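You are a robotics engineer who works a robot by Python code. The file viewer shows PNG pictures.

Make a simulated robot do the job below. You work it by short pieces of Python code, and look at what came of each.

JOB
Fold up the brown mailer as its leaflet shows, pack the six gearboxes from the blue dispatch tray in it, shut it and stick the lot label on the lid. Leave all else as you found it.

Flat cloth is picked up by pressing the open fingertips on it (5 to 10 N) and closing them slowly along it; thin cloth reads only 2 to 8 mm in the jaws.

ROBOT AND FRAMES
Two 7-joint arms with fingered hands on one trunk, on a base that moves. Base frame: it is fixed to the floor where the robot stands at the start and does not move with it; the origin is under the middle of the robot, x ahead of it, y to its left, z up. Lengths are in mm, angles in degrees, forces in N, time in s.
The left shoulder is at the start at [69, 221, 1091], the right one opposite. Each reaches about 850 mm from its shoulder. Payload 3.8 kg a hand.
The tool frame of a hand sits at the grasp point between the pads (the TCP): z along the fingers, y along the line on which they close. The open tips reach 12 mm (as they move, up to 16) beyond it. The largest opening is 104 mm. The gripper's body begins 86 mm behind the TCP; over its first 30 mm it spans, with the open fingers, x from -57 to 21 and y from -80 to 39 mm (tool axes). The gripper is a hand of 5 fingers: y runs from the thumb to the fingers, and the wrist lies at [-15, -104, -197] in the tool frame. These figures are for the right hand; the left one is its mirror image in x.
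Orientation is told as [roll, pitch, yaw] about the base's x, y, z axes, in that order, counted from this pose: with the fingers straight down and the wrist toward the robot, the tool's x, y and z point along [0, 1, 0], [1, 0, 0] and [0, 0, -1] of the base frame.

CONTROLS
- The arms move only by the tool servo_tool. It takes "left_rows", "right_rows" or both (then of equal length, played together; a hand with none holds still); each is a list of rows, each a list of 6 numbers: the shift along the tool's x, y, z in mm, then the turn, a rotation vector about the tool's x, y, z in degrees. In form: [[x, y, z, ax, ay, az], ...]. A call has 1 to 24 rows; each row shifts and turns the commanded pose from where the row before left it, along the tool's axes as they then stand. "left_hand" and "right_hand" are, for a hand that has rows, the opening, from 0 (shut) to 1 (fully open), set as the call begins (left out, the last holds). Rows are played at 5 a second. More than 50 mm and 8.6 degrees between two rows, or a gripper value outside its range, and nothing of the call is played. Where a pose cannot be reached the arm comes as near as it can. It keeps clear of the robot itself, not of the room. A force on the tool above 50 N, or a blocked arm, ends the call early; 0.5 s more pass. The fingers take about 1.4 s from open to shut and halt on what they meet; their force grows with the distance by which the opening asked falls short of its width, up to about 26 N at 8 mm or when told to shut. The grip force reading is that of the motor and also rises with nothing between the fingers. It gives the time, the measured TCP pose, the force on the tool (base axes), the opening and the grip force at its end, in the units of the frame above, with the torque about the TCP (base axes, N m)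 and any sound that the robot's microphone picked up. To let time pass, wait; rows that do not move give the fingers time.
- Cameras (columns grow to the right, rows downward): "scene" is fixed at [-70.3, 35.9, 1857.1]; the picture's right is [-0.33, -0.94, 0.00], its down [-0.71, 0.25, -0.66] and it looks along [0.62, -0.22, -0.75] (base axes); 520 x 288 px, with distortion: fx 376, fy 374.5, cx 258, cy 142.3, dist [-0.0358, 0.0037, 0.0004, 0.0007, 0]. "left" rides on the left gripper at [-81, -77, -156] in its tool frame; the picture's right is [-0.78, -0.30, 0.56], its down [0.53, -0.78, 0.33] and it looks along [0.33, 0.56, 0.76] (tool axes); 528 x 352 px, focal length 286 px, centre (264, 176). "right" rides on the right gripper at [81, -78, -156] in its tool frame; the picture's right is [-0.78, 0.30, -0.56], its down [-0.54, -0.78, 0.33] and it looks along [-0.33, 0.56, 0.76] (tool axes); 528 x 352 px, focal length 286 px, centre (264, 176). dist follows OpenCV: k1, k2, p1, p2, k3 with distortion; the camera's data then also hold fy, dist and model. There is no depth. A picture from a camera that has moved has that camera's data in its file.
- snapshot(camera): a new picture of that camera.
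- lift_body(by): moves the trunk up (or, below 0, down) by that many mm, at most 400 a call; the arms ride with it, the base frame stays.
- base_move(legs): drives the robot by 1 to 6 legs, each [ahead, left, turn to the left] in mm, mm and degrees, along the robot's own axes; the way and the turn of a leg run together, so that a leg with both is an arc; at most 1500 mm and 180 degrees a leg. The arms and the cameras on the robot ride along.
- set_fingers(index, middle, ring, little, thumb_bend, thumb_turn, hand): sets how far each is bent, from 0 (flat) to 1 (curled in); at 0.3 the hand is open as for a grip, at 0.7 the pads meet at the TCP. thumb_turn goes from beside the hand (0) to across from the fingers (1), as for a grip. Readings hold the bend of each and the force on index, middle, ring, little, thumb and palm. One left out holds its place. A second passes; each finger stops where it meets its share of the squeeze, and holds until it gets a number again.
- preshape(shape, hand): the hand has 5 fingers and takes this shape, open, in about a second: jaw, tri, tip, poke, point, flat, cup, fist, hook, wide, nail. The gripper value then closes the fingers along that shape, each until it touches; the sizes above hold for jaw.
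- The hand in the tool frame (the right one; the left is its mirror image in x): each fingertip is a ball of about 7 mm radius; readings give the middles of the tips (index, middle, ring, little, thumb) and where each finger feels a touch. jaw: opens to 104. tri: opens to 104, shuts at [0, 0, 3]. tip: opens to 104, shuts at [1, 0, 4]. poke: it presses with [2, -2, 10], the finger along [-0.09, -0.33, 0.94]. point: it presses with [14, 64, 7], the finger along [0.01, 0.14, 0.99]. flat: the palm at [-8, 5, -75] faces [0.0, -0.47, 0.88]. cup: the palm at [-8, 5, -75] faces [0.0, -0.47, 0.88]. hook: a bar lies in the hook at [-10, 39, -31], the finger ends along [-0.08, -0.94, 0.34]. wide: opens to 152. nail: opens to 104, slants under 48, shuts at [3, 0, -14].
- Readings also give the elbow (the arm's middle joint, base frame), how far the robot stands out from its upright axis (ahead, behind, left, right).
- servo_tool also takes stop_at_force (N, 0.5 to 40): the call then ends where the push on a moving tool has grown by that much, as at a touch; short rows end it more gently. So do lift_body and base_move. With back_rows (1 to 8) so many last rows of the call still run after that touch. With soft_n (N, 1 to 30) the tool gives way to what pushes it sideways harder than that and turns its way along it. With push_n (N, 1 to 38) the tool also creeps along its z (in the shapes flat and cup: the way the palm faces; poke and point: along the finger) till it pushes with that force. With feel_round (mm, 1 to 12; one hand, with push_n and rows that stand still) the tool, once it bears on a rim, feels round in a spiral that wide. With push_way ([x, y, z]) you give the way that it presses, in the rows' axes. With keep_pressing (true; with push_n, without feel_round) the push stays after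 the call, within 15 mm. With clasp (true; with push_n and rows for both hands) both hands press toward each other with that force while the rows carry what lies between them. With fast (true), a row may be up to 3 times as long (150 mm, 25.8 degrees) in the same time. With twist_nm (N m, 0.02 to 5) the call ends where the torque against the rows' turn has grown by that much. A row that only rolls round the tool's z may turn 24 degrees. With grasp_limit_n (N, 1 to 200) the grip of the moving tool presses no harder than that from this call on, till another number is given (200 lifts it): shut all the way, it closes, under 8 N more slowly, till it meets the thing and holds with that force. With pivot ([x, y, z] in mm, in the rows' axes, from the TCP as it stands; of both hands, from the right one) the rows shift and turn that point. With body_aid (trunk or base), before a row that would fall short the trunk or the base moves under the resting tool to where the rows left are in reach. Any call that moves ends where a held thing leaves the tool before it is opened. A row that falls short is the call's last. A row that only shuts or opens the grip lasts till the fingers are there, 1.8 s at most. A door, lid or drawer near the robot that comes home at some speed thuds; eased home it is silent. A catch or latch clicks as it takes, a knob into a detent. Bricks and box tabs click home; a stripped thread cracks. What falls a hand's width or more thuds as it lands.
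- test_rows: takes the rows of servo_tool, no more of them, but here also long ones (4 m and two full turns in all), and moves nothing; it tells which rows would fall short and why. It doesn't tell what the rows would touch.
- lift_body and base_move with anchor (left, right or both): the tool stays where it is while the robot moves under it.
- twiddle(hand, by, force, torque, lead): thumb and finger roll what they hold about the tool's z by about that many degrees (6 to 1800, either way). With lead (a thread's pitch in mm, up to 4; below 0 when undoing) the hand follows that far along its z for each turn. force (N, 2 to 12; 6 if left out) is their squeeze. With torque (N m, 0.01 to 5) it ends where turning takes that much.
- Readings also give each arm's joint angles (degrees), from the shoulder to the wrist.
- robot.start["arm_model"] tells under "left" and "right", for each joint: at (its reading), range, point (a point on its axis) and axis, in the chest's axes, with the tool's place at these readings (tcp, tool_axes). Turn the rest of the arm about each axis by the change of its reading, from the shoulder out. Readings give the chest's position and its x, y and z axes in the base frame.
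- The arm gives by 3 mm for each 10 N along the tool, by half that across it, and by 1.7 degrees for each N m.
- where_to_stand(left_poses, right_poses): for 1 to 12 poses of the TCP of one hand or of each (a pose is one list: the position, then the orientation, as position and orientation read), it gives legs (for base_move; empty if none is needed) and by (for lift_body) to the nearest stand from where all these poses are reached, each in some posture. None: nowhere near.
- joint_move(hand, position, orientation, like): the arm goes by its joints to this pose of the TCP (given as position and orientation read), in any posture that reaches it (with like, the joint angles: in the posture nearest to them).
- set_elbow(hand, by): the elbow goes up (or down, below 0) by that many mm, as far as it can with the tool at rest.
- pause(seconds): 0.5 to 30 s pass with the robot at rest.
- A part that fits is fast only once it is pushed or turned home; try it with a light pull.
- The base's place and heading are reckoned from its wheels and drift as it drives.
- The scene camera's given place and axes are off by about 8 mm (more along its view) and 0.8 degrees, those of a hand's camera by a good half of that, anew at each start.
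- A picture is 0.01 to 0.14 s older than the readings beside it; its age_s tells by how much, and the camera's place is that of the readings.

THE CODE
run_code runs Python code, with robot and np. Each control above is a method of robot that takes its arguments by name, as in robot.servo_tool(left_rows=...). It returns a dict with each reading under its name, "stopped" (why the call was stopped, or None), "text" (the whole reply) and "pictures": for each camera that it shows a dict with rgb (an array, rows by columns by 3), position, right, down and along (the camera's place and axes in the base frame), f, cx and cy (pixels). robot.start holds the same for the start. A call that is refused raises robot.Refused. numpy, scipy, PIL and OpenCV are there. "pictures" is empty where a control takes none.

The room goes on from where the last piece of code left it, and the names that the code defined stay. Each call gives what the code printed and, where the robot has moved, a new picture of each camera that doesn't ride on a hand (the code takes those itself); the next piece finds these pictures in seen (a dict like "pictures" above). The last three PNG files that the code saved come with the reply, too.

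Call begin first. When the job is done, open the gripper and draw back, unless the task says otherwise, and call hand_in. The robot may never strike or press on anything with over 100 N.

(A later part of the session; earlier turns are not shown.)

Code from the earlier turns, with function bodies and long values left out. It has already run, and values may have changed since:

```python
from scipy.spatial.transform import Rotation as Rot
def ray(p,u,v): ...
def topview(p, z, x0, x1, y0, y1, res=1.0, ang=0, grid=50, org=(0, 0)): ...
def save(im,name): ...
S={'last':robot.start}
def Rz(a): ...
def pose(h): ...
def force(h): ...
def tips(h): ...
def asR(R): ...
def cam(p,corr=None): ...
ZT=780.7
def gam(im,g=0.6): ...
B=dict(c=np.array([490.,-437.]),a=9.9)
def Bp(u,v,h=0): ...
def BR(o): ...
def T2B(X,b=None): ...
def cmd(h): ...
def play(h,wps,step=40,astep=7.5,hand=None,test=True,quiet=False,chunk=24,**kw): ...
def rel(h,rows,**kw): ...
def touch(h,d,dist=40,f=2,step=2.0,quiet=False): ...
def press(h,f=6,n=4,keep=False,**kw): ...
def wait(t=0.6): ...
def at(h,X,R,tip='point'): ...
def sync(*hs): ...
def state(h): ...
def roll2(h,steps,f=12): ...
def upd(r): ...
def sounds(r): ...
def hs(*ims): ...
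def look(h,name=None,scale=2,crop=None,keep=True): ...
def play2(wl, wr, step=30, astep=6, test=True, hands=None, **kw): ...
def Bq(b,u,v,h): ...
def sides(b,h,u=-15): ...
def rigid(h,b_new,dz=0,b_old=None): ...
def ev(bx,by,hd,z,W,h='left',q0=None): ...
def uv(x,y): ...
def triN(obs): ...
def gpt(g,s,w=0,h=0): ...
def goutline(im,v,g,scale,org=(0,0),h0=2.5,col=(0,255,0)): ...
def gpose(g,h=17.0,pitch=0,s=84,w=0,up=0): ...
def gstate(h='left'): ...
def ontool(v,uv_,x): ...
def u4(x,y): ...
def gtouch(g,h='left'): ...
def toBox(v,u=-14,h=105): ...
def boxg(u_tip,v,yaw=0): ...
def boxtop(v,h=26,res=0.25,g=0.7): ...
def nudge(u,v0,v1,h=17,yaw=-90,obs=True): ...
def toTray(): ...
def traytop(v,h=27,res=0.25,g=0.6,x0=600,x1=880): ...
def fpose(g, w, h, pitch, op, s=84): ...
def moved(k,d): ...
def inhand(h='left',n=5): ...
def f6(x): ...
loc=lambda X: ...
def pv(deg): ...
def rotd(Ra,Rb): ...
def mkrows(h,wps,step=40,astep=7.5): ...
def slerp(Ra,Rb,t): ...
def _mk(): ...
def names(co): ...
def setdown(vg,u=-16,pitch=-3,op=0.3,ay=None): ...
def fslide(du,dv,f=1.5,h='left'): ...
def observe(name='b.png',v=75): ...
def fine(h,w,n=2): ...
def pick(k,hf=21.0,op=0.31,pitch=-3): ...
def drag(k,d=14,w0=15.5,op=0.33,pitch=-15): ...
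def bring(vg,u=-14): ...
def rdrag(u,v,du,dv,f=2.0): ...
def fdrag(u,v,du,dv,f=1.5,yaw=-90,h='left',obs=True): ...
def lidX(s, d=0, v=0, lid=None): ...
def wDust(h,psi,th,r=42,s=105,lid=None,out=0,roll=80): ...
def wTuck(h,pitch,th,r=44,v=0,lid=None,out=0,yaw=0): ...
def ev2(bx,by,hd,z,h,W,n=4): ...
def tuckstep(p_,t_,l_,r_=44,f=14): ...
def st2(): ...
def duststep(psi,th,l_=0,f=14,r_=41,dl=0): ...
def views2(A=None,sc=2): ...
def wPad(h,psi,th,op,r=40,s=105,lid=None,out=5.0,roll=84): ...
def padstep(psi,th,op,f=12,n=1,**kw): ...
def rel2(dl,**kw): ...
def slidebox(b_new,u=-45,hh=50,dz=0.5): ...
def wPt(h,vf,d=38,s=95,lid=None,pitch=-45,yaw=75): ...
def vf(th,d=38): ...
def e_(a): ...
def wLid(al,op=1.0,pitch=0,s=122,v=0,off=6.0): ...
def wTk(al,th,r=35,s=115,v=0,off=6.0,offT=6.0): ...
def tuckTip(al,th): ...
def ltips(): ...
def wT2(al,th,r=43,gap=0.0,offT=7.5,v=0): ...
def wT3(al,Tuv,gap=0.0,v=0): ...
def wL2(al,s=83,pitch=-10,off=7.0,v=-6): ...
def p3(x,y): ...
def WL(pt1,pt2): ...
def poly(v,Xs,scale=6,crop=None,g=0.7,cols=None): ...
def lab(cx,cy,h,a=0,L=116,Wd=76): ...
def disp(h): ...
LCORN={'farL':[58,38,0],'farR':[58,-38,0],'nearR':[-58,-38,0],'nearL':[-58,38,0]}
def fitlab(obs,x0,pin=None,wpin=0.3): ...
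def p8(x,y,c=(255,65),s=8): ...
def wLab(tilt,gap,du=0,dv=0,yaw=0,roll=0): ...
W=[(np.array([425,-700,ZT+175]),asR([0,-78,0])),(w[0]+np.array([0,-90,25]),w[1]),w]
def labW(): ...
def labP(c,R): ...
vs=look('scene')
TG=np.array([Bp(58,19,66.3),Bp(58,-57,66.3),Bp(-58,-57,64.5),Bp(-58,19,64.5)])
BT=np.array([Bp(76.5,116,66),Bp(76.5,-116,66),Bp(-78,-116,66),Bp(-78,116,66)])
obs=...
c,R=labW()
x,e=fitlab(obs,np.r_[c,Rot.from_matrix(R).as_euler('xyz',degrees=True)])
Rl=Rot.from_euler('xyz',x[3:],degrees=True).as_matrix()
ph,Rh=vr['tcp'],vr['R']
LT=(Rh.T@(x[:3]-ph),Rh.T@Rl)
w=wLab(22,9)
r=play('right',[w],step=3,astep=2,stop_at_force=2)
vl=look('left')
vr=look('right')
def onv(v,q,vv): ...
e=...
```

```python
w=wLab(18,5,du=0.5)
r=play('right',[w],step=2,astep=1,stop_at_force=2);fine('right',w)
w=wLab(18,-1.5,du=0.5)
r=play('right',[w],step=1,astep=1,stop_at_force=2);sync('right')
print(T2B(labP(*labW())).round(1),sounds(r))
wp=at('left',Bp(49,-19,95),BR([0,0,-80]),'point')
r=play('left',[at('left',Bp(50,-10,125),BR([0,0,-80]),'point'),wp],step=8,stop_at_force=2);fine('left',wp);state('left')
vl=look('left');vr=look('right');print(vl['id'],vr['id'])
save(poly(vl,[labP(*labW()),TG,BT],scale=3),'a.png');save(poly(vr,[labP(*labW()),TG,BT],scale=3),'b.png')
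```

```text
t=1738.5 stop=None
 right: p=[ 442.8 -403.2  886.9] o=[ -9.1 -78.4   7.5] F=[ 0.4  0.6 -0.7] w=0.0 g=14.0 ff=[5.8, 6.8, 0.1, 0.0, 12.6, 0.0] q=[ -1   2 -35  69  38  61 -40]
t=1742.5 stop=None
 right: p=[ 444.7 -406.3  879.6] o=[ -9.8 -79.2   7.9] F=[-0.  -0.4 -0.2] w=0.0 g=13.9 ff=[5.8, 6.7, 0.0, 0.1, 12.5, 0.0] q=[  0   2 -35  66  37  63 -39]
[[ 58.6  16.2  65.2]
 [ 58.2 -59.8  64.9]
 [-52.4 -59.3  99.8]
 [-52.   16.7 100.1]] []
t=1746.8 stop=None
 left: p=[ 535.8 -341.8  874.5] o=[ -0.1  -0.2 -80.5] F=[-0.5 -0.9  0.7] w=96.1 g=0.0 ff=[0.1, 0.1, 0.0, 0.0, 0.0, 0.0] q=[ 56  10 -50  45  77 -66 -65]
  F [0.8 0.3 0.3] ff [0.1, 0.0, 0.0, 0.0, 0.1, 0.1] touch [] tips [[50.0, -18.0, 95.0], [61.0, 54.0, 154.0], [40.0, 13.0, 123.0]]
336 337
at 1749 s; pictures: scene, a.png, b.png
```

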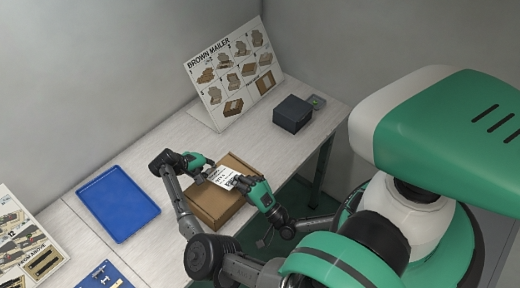

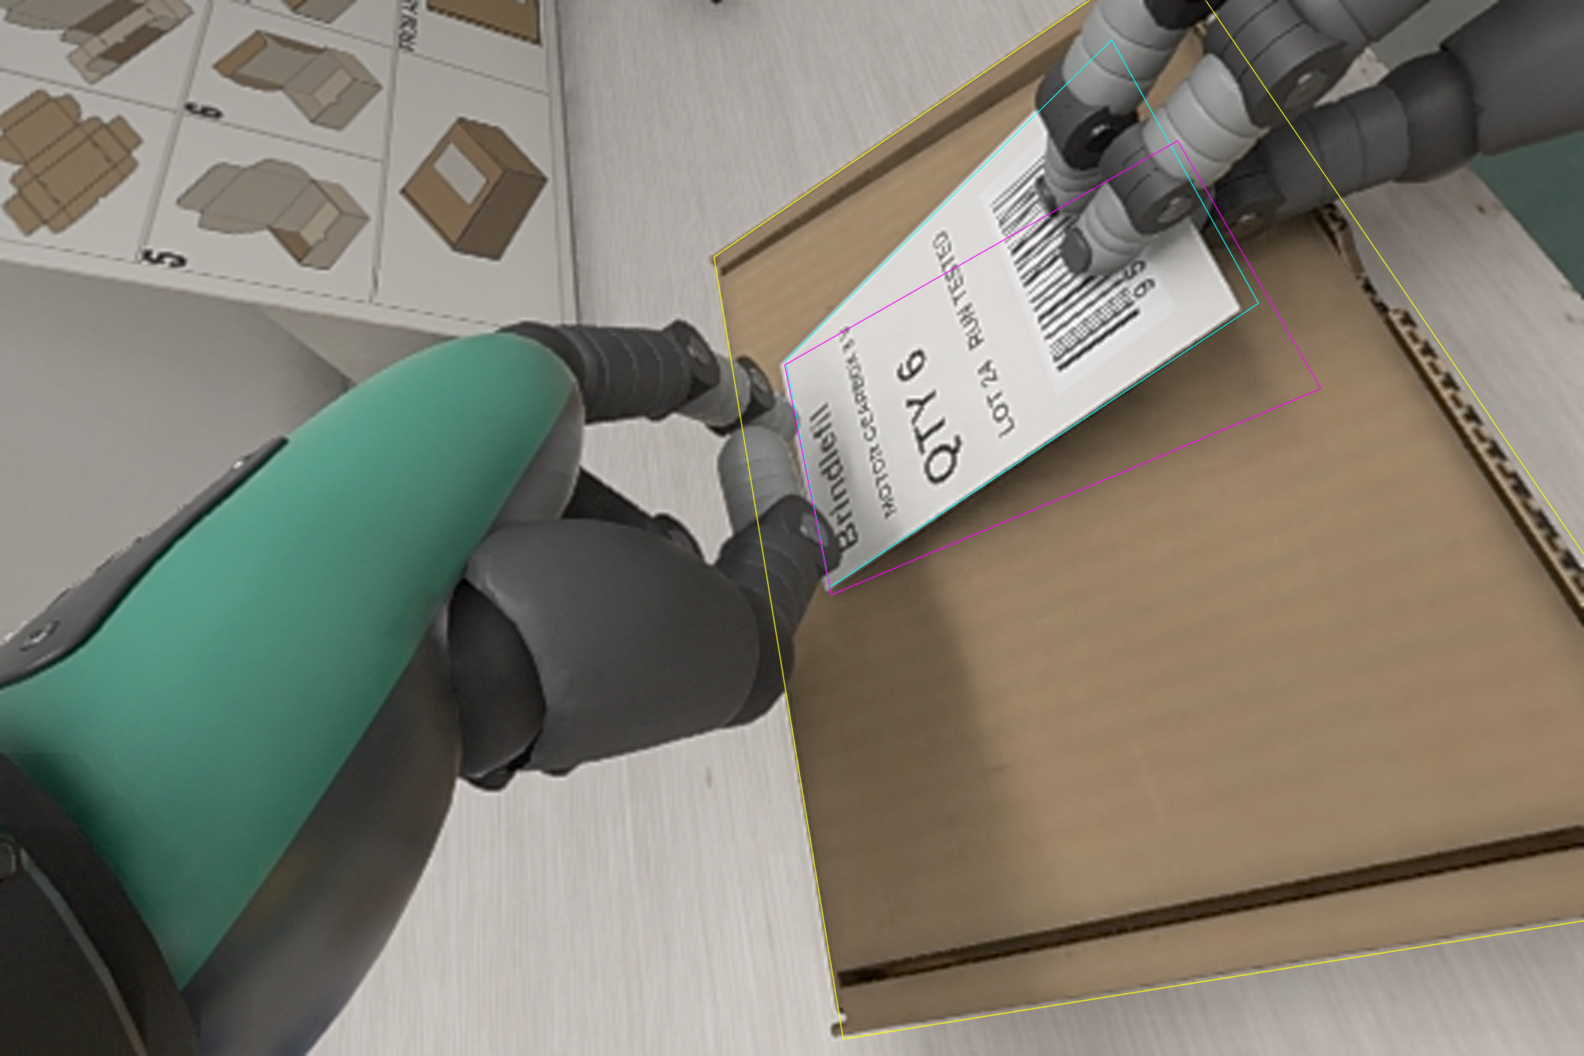

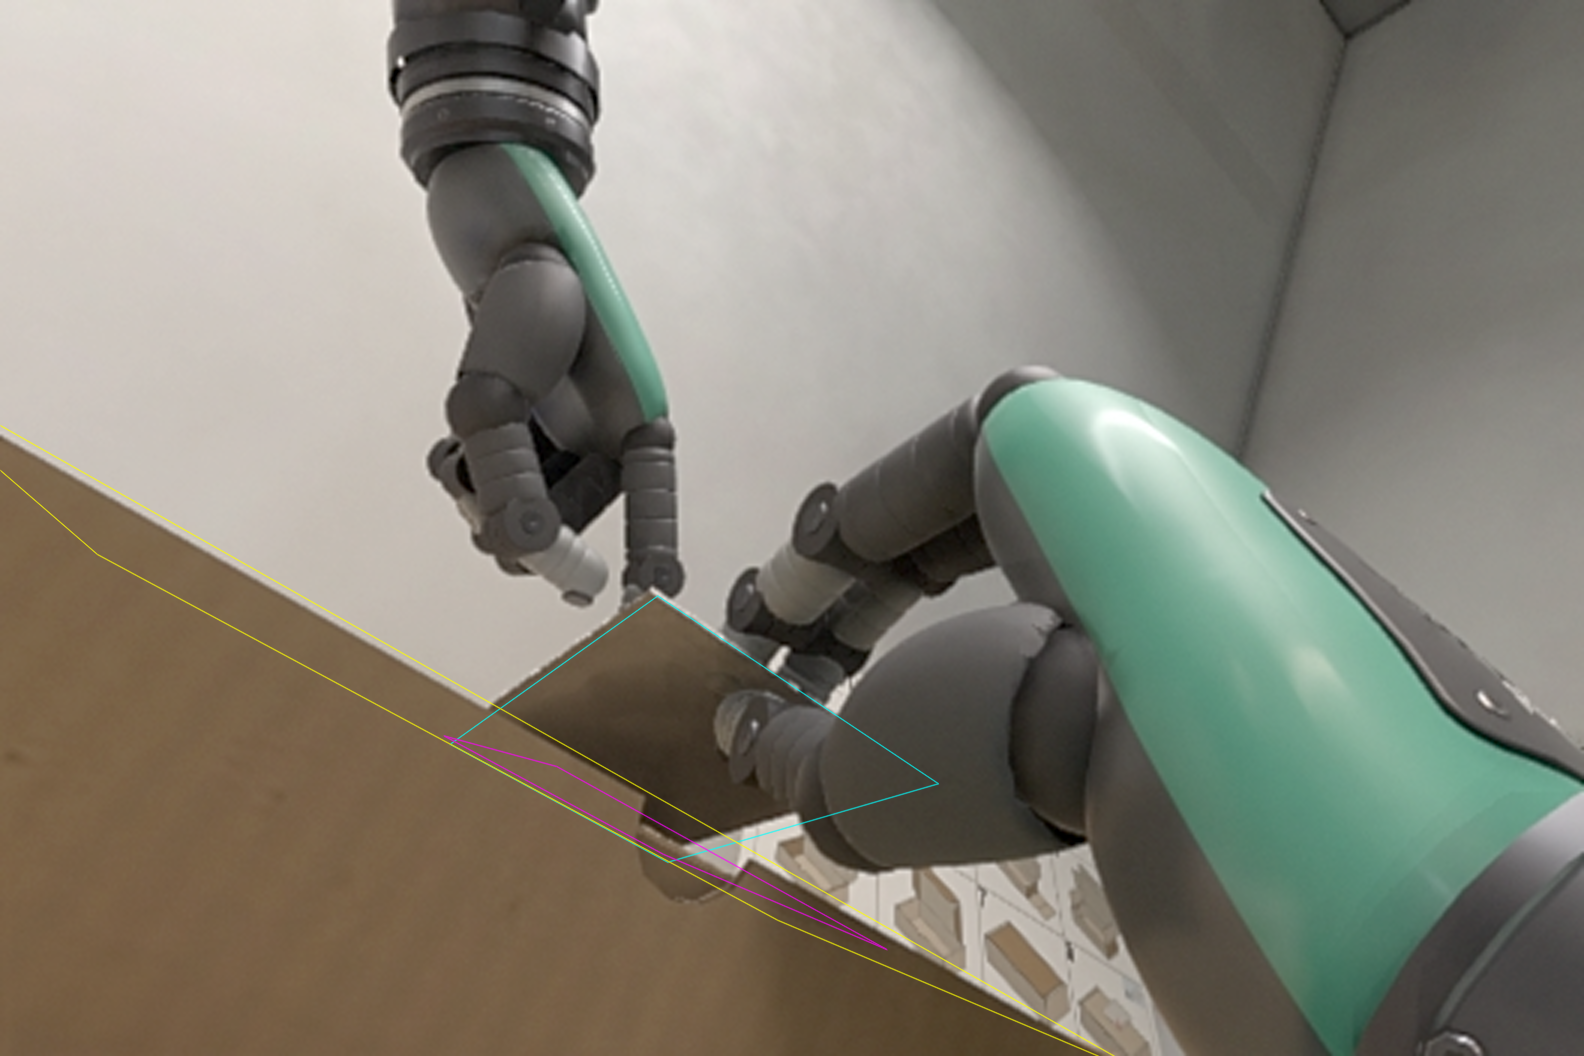

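```python
r=play('left',[at('left',Bp(49.5,-19,80),BR([0,0,-80]),'point')],step=3,stop_at_force=1.5,quiet=True);state('left')
r=touch('left',[0,0,-1],dist=10,f=1.8,step=1.0);state('left');print(sounds(r))
r=press('left',f=3,n=5,keep=True);state('left');state('right')
vl=look('left');print(vl['id'])
save(poly(vl,[labP(*labW()),TG,BT],scale=3),'a.png')
```

```text
F [-0.4  0.1 -0.2] ff [0.1, 0.1, 0.0, 0.1, 0.1, 0.1] touch [] tips [[49.0, -17.0, 81.0], [60.0, 54.0, 140.0], [38.0, 13.0, 109.0]]
EXTRA {'stopped in row 6 (left hand)': "the force on the tool changed by as much as was asked; the commanded pose now lies on the row's line, as far along as the tool got"}
t=1751.8 stop=stopped in row 6 (left hand): the force on the tool changed by as much as was asked; the commanded pose now lies on the row's line, as far along as the tool got
 left: p=[ 536.  -341.1  858.2] o=[  0.1   0.3 -80.5] F=[-0.6  0.8  1.2] w=0.0 g=0.0 ff=[1.6, 0.0, 0.0, 0.0, 0.1, 0.1] q=[ 56   8 -50  41  77 -64 -68]
  F [-0.6  0.8  1.2] ff [1.6, 0.0, 0.0, 0.0, 0.1, 0.1] touch [[47.0, -21.0, 71.0], None, None, None, None] tips [[47.0, -18.0, 76.0], [60.0, 53.0, 136.0], [39.0, 13.0, 105.0]]
[]
t=1753.4 stop=None
 left: p=[ 536.2 -341.8  857.4] o=[  0.1   0.1 -80.4] F=[1.4 1.4 3.1] w=0.0 g=0.0 ff=[3.0, 0.0, 0.0, 0.0, 0.1, 0.0] q=[ 55   8 -50  42  77 -64 -67]
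  F [1.4 1.4 3.1] ff [3.0, 0.0, 0.0, 0.0, 0.1, 0.0] touch [[45.0, -25.0, 71.0], None, None, None, None] tips [[49.0, -19.0, 77.0], [60.0, 53.0, 135.0], [39.0, 12.0, 104.0]]
  F [-0.6 -0.8 -0.4] ff [5.7, 7.1, 0.1, 0.0, 13.3, 0.0] touch [[-37.0, -13.0, 98.0], [-37.0, -29.0, 98.0], None, None, [-36.0, -22.0, 98.0]] tips [[-36.0, -11.0, 102.0], [-35.0, -30.0, 102.0], [-39.0, -21.0, 93.0]]
338
at 1753 s; pictures: scene, a.png
```

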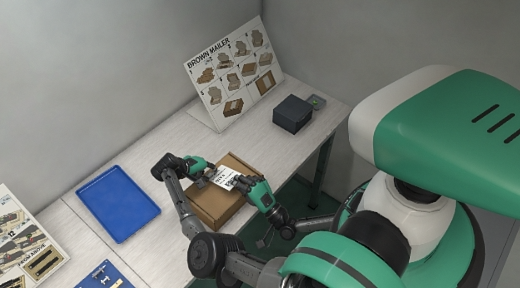

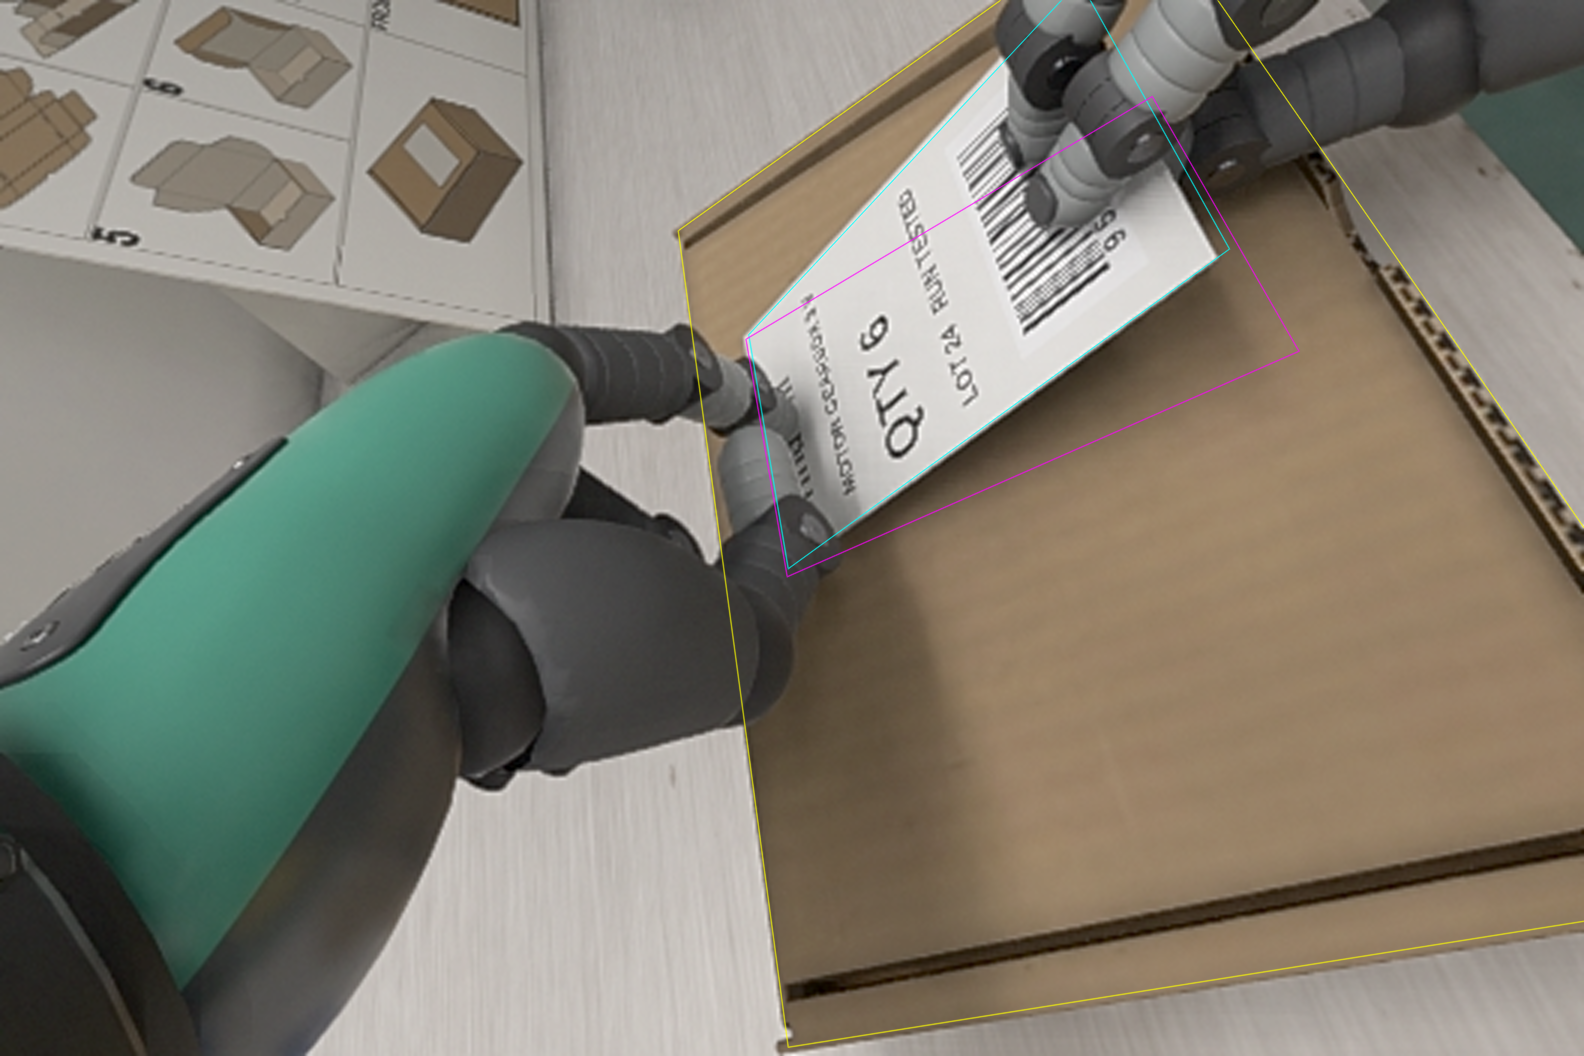

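```python
print(S['last']['right_bend'])
r=upd(robot.set_fingers(hand='right',index=0.52,middle=0.52));print(r['stopped'],sounds(r));r=wait(0.5)
state('left');state('right');print(r['right_bend'])
vl=look('left');print(vl['id'])
save(poly(vl,[labP(*labW()),TG,BT],scale=3),'a.png')
```

```text
[0.71, 0.71, 1.0, 1.0, 0.7, 1.0]
None []
  F [0.3 0.4 2.9] ff [3.2, 0.0, 0.1, 0.0, 0.0, 0.1] touch [[46.0, -25.0, 71.0], None, None, None, None] tips [[49.0, -22.0, 76.0], [60.0, 53.0, 135.0], [39.0, 12.0, 104.0]]
  F [-0.2  0.3  0.4] ff [0.0, 0.0, 0.0, 0.0, 0.5, 0.1] touch [None, None, None, None, [-34.0, -22.0, 100.0]] tips [[-31.0, -6.0, 126.0], [-29.0, -27.0, 125.0], [-39.0, -20.0, 92.0]]
[0.54, 0.54, 1.0, 1.0, 0.73, 1.0]
339
at 1755 s; pictures: scene, a.png
```

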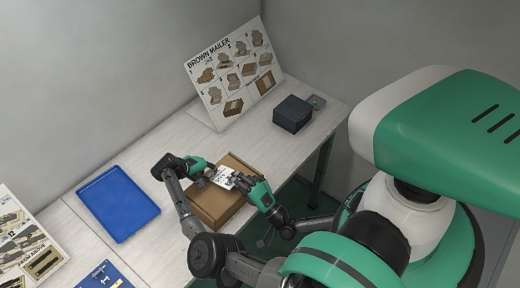

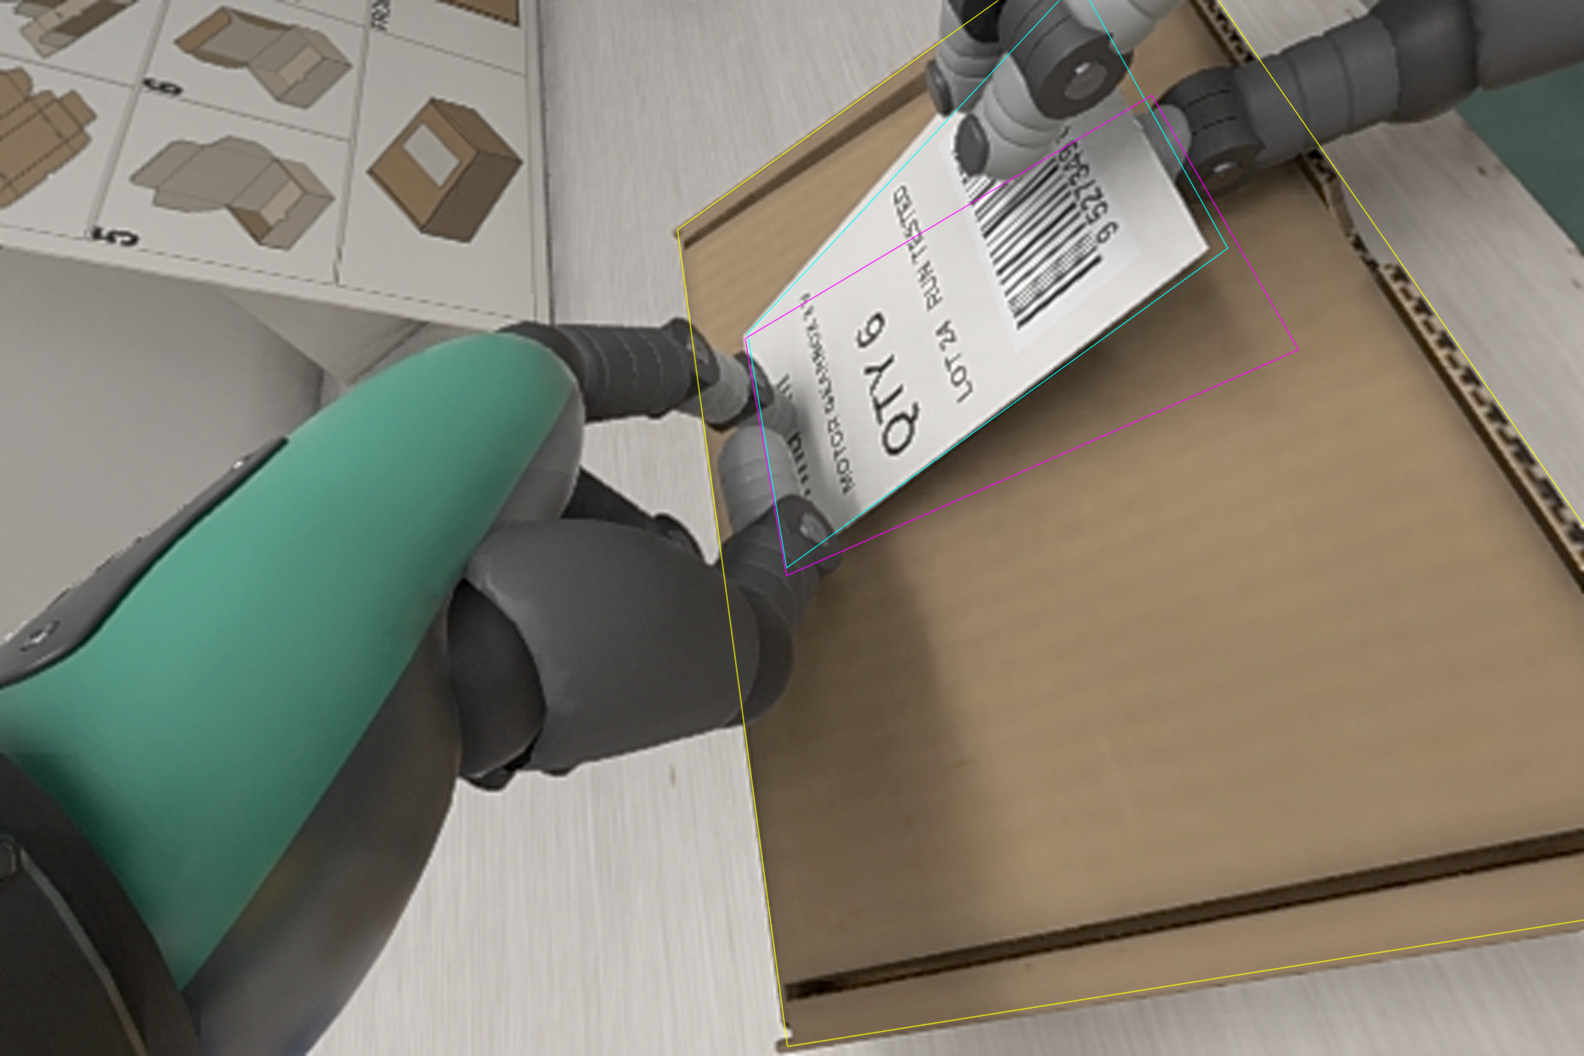

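```python
sync('right');p,R=cmd('right')
r=play('right',[(p+np.array([-8,0,-4]),R),(p+np.array([-16,0,-7]),R)],step=1.5,stop_at_force=2.5,quiet=True,test=False);print(r['stopped']);state('left');state('right')
v1=look('left')
r=play('right',[(p+np.array([-34,0,-7]),R)],step=1.5,stop_at_force=2.5,quiet=True,test=False);print(r['stopped']);r=wait(0.7);state('left');state('right')
vl=look('left');print(vl['id'])
save(poly(v1,[TG,BT],scale=2),'a.png');save(poly(vl,[TG,BT],scale=3),'b.png')
```

```text
None
  F [ 0.1 -0.6  2.3] ff [2.6, 0.0, 0.0, 0.0, 0.0, 0.0] touch [[46.0, -22.0, 72.0], None, None, None, None] tips [[49.0, -17.0, 76.0], [60.0, 54.0, 136.0], [39.0, 13.0, 105.0]]
  F [ 0.5  0.2 -0.1] ff [0.1, 0.1, 0.1, 0.1, 0.3, 0.1] touch [None, None, None, None, [-53.0, -21.0, 93.0]] tips [[-47.0, -7.0, 119.0], [-46.0, -27.0, 118.0], [-55.0, -21.0, 85.0]]
None
  F [-0.9 -0.1  3.2] ff [2.8, 0.1, 0.1, 0.0, 0.0, 0.0] touch [[49.0, -18.0, 67.0], None, None, None, None] tips [[48.0, -19.0, 72.0], [60.0, 54.0, 130.0], [39.0, 13.0, 99.0]]
  F [ 0.5 -0.4  0. ] ff [0.0, 0.0, 0.1, 0.0, 0.0, 0.0] touch [] tips [[-64.0, -13.0, 120.0], [-65.0, -29.0, 121.0], [-73.0, -20.0, 85.0]]
341
at 1763 s; pictures: scene, a.png, b.png
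```

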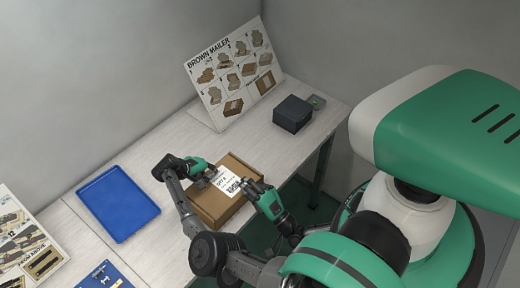

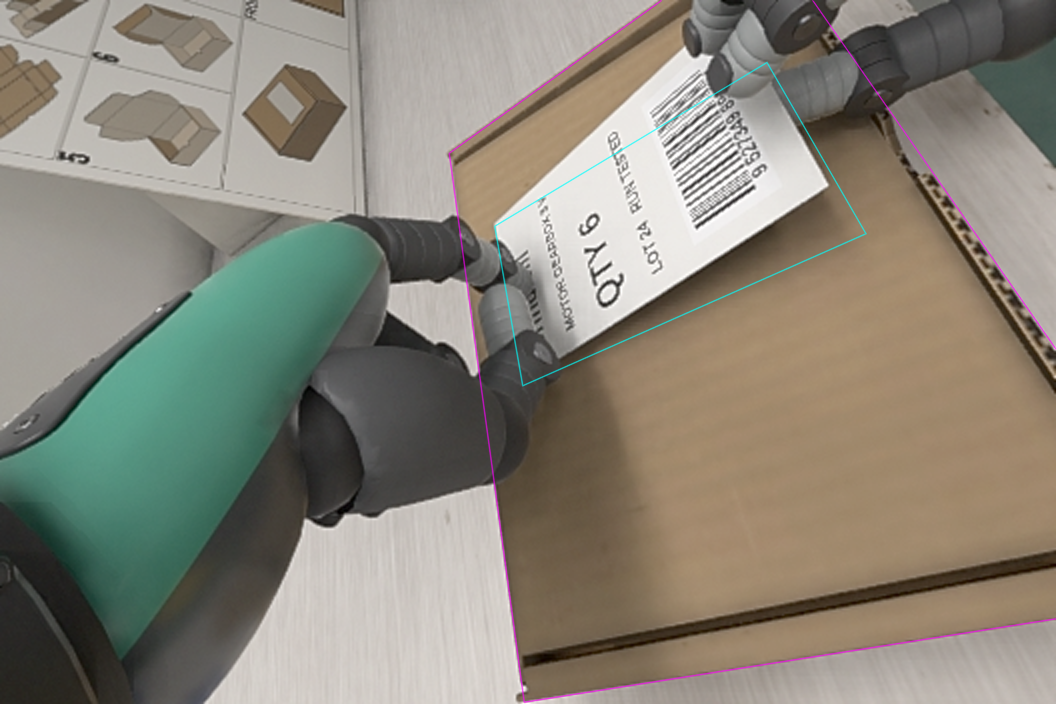

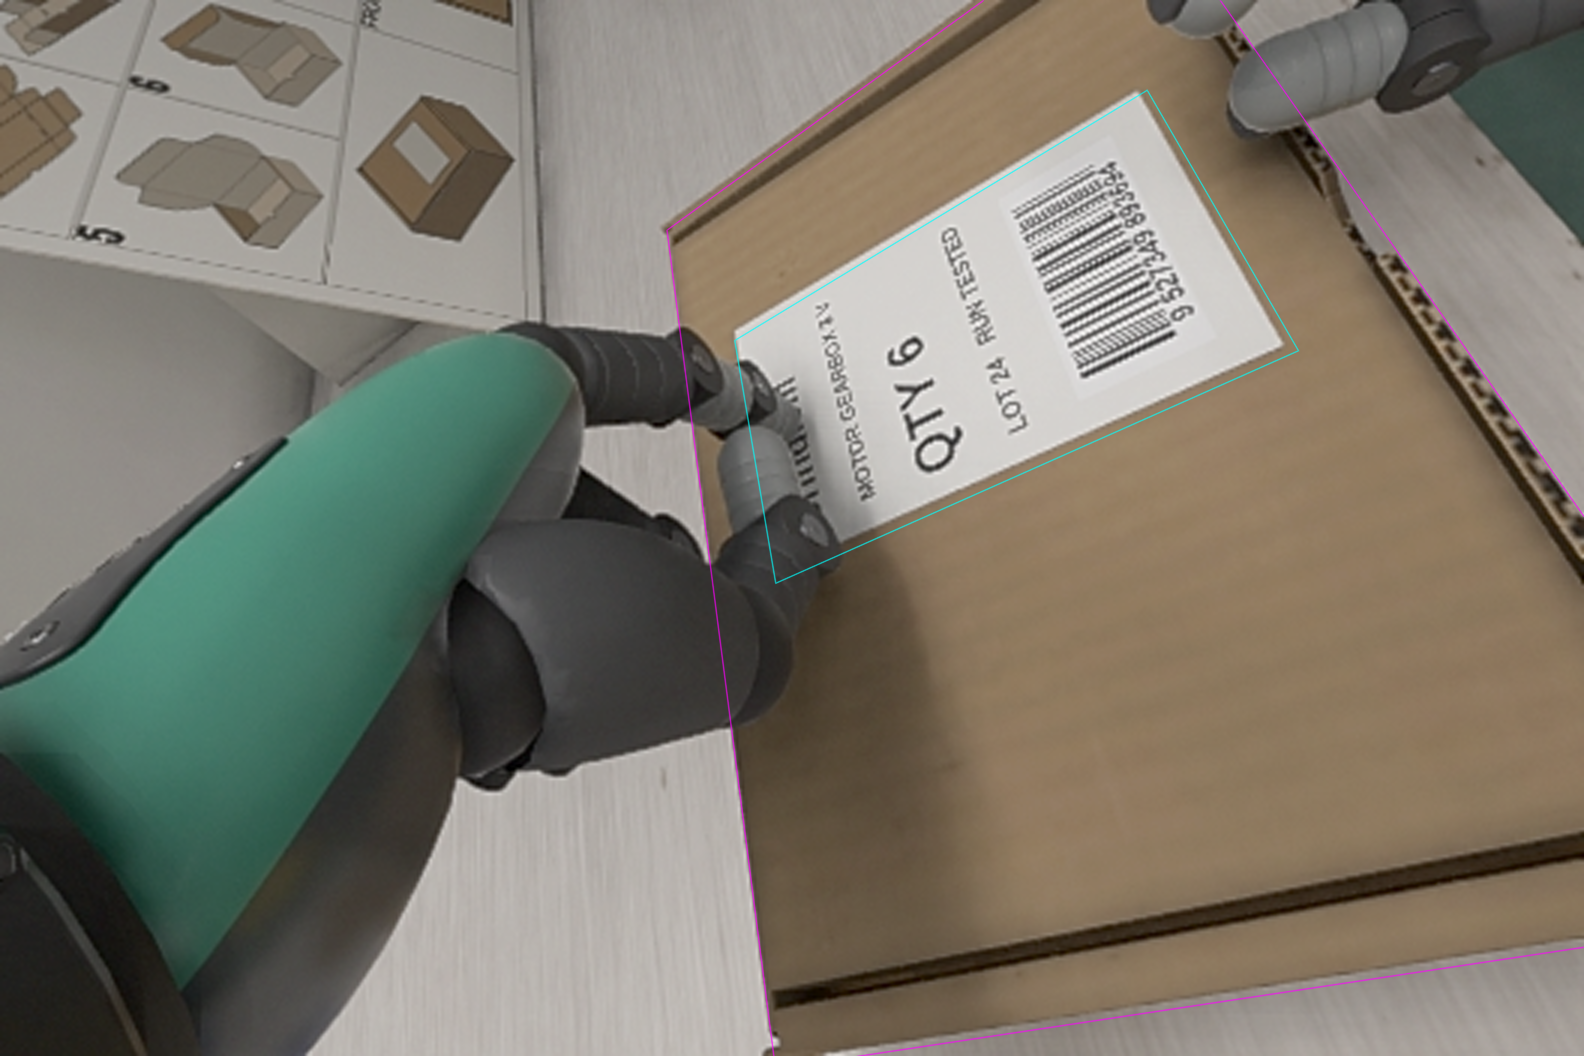

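```python
p,R=cmd('right')
r=play('right',[(p+np.array([-30,0,25]),R),(p+np.array([-50,-120,90]),asR([0,-60,10]))],step=12,stop_at_force=4,quiet=True)
r=press('left',f=9,n=8);state('left');print(sounds(r))
def dab(u,v,f=9,n=7):
    sync('left');p,R=cmd('left');tp=T2B(tips('left')[0])
    W=[(p+np.array([0,0,max(0,82-tp[2])]),R),at('left',Bp(u,v,82),BR([0,0,-80]),'point'),at('left',Bp(u,v,75),BR([0,0,-80]),'point')]
    r=play('left',W,step=12,quiet=True)
    r=rel('left',[[0]*6]*n,push_n=f)
    t=r['left_touch'][0];p,R=pose('left')
    print((u,v),r['stopped'],'F',r['left_finger forces'][0],force('left'),None if t is None else T2B(p+R@np.array(t)).round(0),sounds(r))
    return r
dab(0,-19)
vl=look('left');save(poly(vl,[TG,BT],scale=3),'b.png')
```

```text
t=1771.9 stop=None
 left: p=[ 535.5 -341.7  852.3] o=[  0.1  -0.5 -80.5] F=[-0.9  1.7  8.9] w=0.0 g=0.0 ff=[9.2, 0.1, 0.0, 0.0, 0.0, 0.0] q=[ 55   7 -50  39  77 -64 -70]
  F [-0.9  1.7  8.9] ff [9.2, 0.1, 0.0, 0.0, 0.0, 0.0] touch [[50.0, -24.0, 67.0], None, None, None, None] tips [[48.0, -20.0, 72.0], [59.0, 54.0, 130.0], [38.0, 12.0, 100.0]]
[]
(0, -19) None F 8.8 [-0.8  3.7  7.9] [  2. -25.  65.] []
at 1776 s; pictures: scene, b.png
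```

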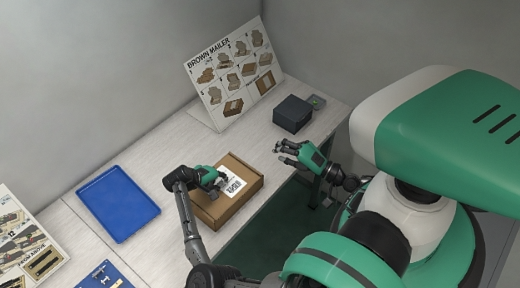

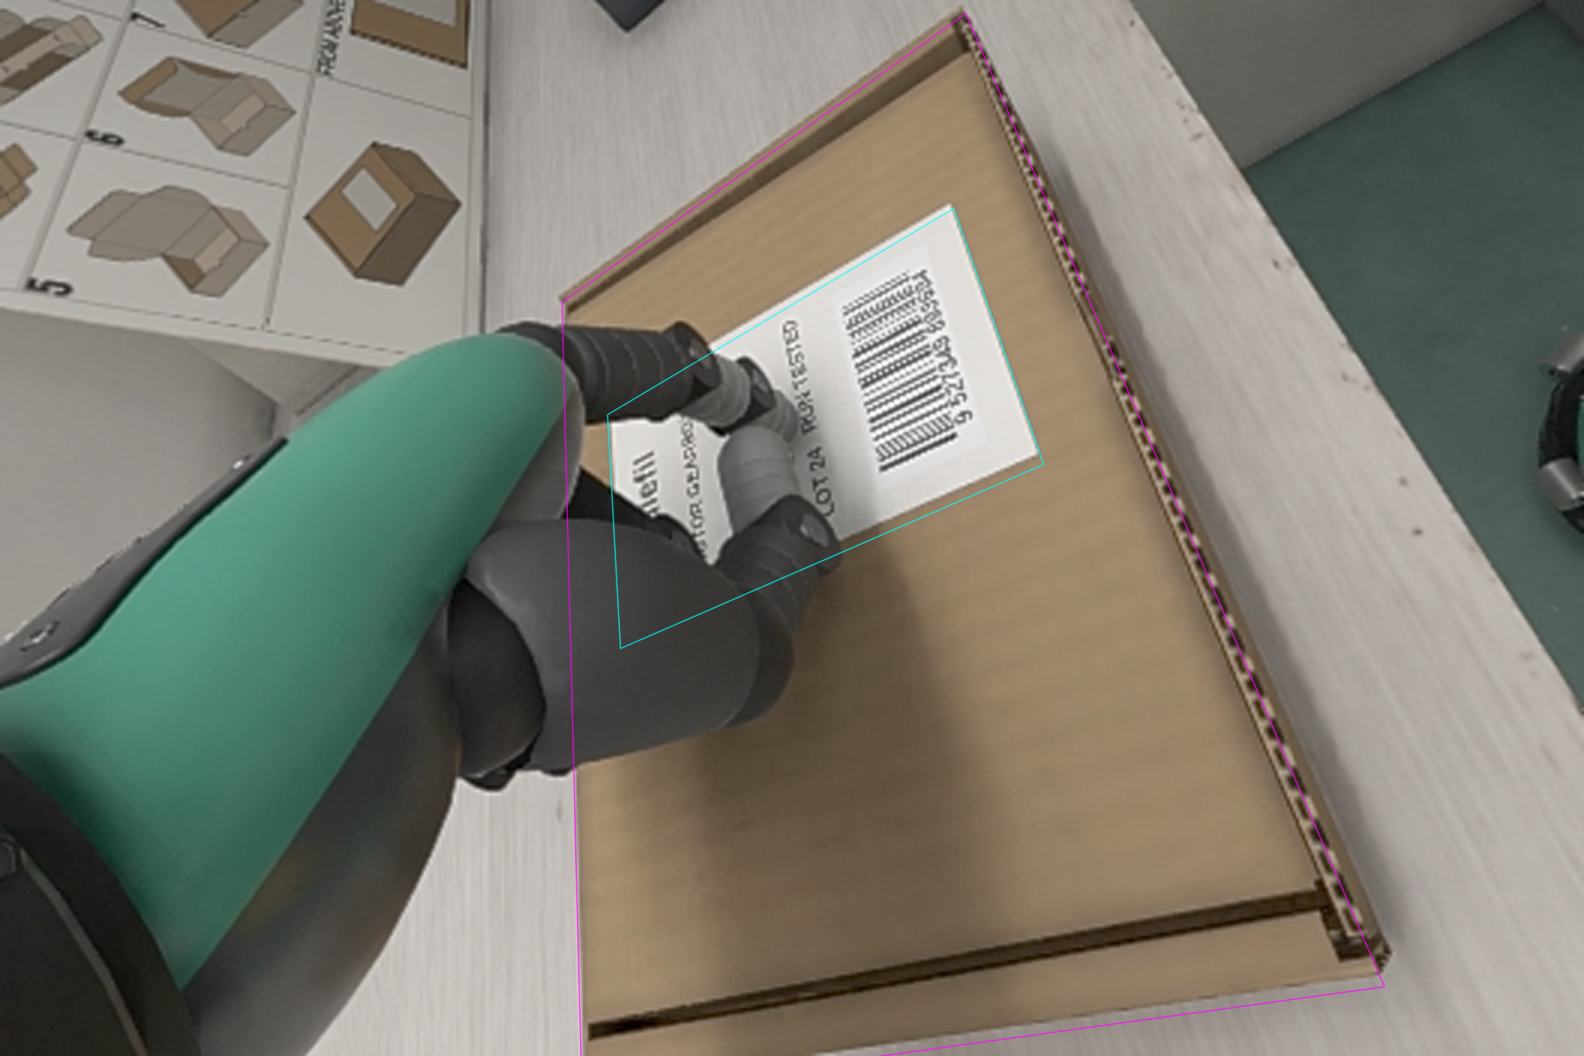

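```python
def dab(u,v,f=8,n=7):
    sync('left');p,R=cmd('left');tp=T2B(tips('left')[0])
    W=[(p+np.array([0,0,max(0,82-tp[2])]),R),at('left',Bp(u,v,82),BR([0,0,-80]),'point'),at('left',Bp(u,v,74.5),BR([0,0,-80]),'point')]
    r=play('left',W,step=10,quiet=True)
    r=rel('left',[[0]*6]*n,push_n=f,push_way=[0,0,1])
    t=r['left_touch'][0];p,R=pose('left')
    print((u,v),r['stopped'],'F',r['left_finger forces'][0],force('left'),None if t is None else T2B(p+R@np.array(t)).round(0),sounds(r))
    return r
for u,v in [(16,-43),(45,-43),(45,8),(16,8),(22,-17),(-22,-17),(-16,8),(-45,8),(-45,-17),(-45,-43),(-16,-43)]:
    r=dab(u,v)
    if r['stopped']:break
vl=look('left');save(poly(vl,[TG,BT],scale=3),'b.png')
```

```text
(16, -43) None F 8.5 [-0.6  3.1  9. ] [ 21. -45.  66.] []
(45, -43) None F 7.1 [0.6 1.7 7.2] [ 46. -47.  68.] []
(45, 8) None F 7.5 [-0.3  2.8  7.3] [46.  4. 66.] []
(16, 8) None F 9.4 [-1.7  2.9  8.8] [18.  5. 66.] []
(22, -17) None F 7.3 [-1.9  1.5  7.4] [ 23. -22.  67.] []
(-22, -17) None F 7.6 [-1.   3.3  7.9] [-22. -18.  64.] []
(-16, 8) None F 6.6 [-0.6  0.5  7. ] [-12.   3.  65.] []
(-45, 8) None F 8.0 [-1.9  1.7  7.5] [-46.   5.  63.] []
(-45, -17) None F 8.1 [-0.7  2.1  8.1] [-42. -19.  64.] []
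(-45, -43) None F 7.9 [0.6 3.3 7.1] [-41. -47.  64.] []
(-16, -43) None F 7.9 [-1.2  0.3  7.8] [-13. -47.  65.] []
at 1821 s; pictures: scene, b.png
```

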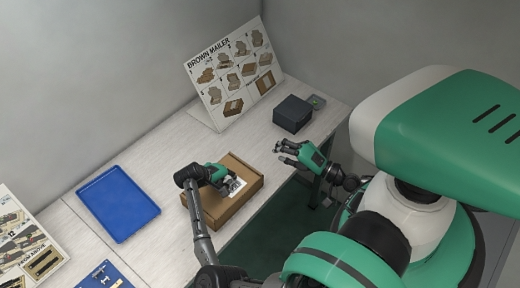

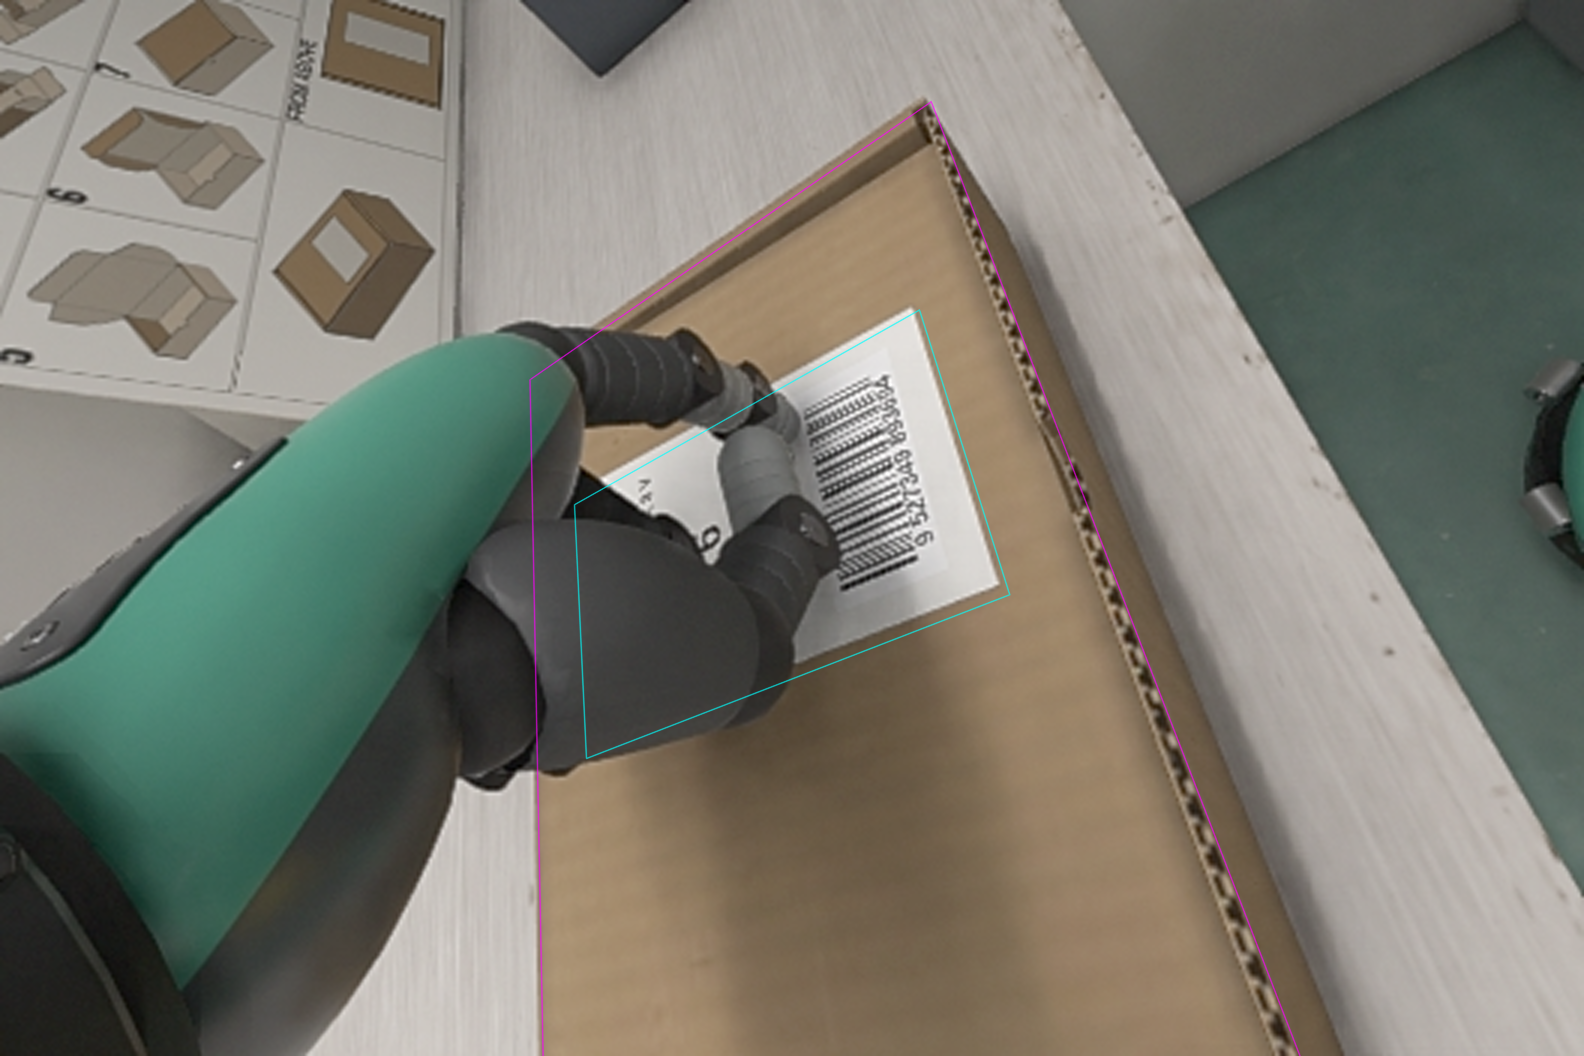

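```python
sync('left');p,R=cmd('left')
WO=at('left',Bp(85,10,130),BR([0,0,-80]),'point')
play('left',[(p+np.array([0,0,20]),R),WO],step=15,quiet=True);fine('left',WO);wait(0.5)
va=look('left')
play('left',[at('left',Bp(0,-30,90),BR([0,0,-80]),'point'),at('left',Bp(0,-30,75),BR([0,0,-80]),'point')],step=12,quiet=True)
r=rel('left',[[0]*6]*6,push_n=1.5,push_way=[0,0,1]);state('left')
sync('left');R=cmd('left')[1]
d=R.T@Rz(B['a'])@np.array([0,1.0,0])
r=rel('left',[list(d)+[0,0,0]]*12,push_n=1.5,push_way=[0,0,1]);state('left')
sync('left');p,R=cmd('left')
play('left',[(p+np.array([0,0,20]),R),WO],step=15,quiet=True);fine('left',WO);wait(0.5)
vb=look('left')
def lidview(v,h=65.5):
    return gam(topview(cam(v),ZT+h,-100,100,-140,140,res=0.4,ang=B['a'],grid=20,org=B['c']),0.8)
save(hs(lidview(va),lidview(vb)),'a.png');save(poly(vb,[TG,BT],scale=3),'b.png')
```

```text
F [ 0.  -0.1 -0.1] ff [0.1, 0.0, 0.0, 0.0, 0.1, 0.0] touch [] tips [[-2.0, -29.0, 72.0], [9.0, 43.0, 131.0], [-12.0, 2.0, 100.0]]
  F [-0.3 -1.3  1.5] ff [1.7, 0.1, 0.0, 0.0, 0.1, 0.0] touch [[1.0, -18.0, 66.0], None, None, None, None] tips [[-0.0, -18.0, 72.0], [11.0, 55.0, 129.0], [-10.0, 14.0, 98.0]]
at 1839 s; pictures: scene, a.png, b.png
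```

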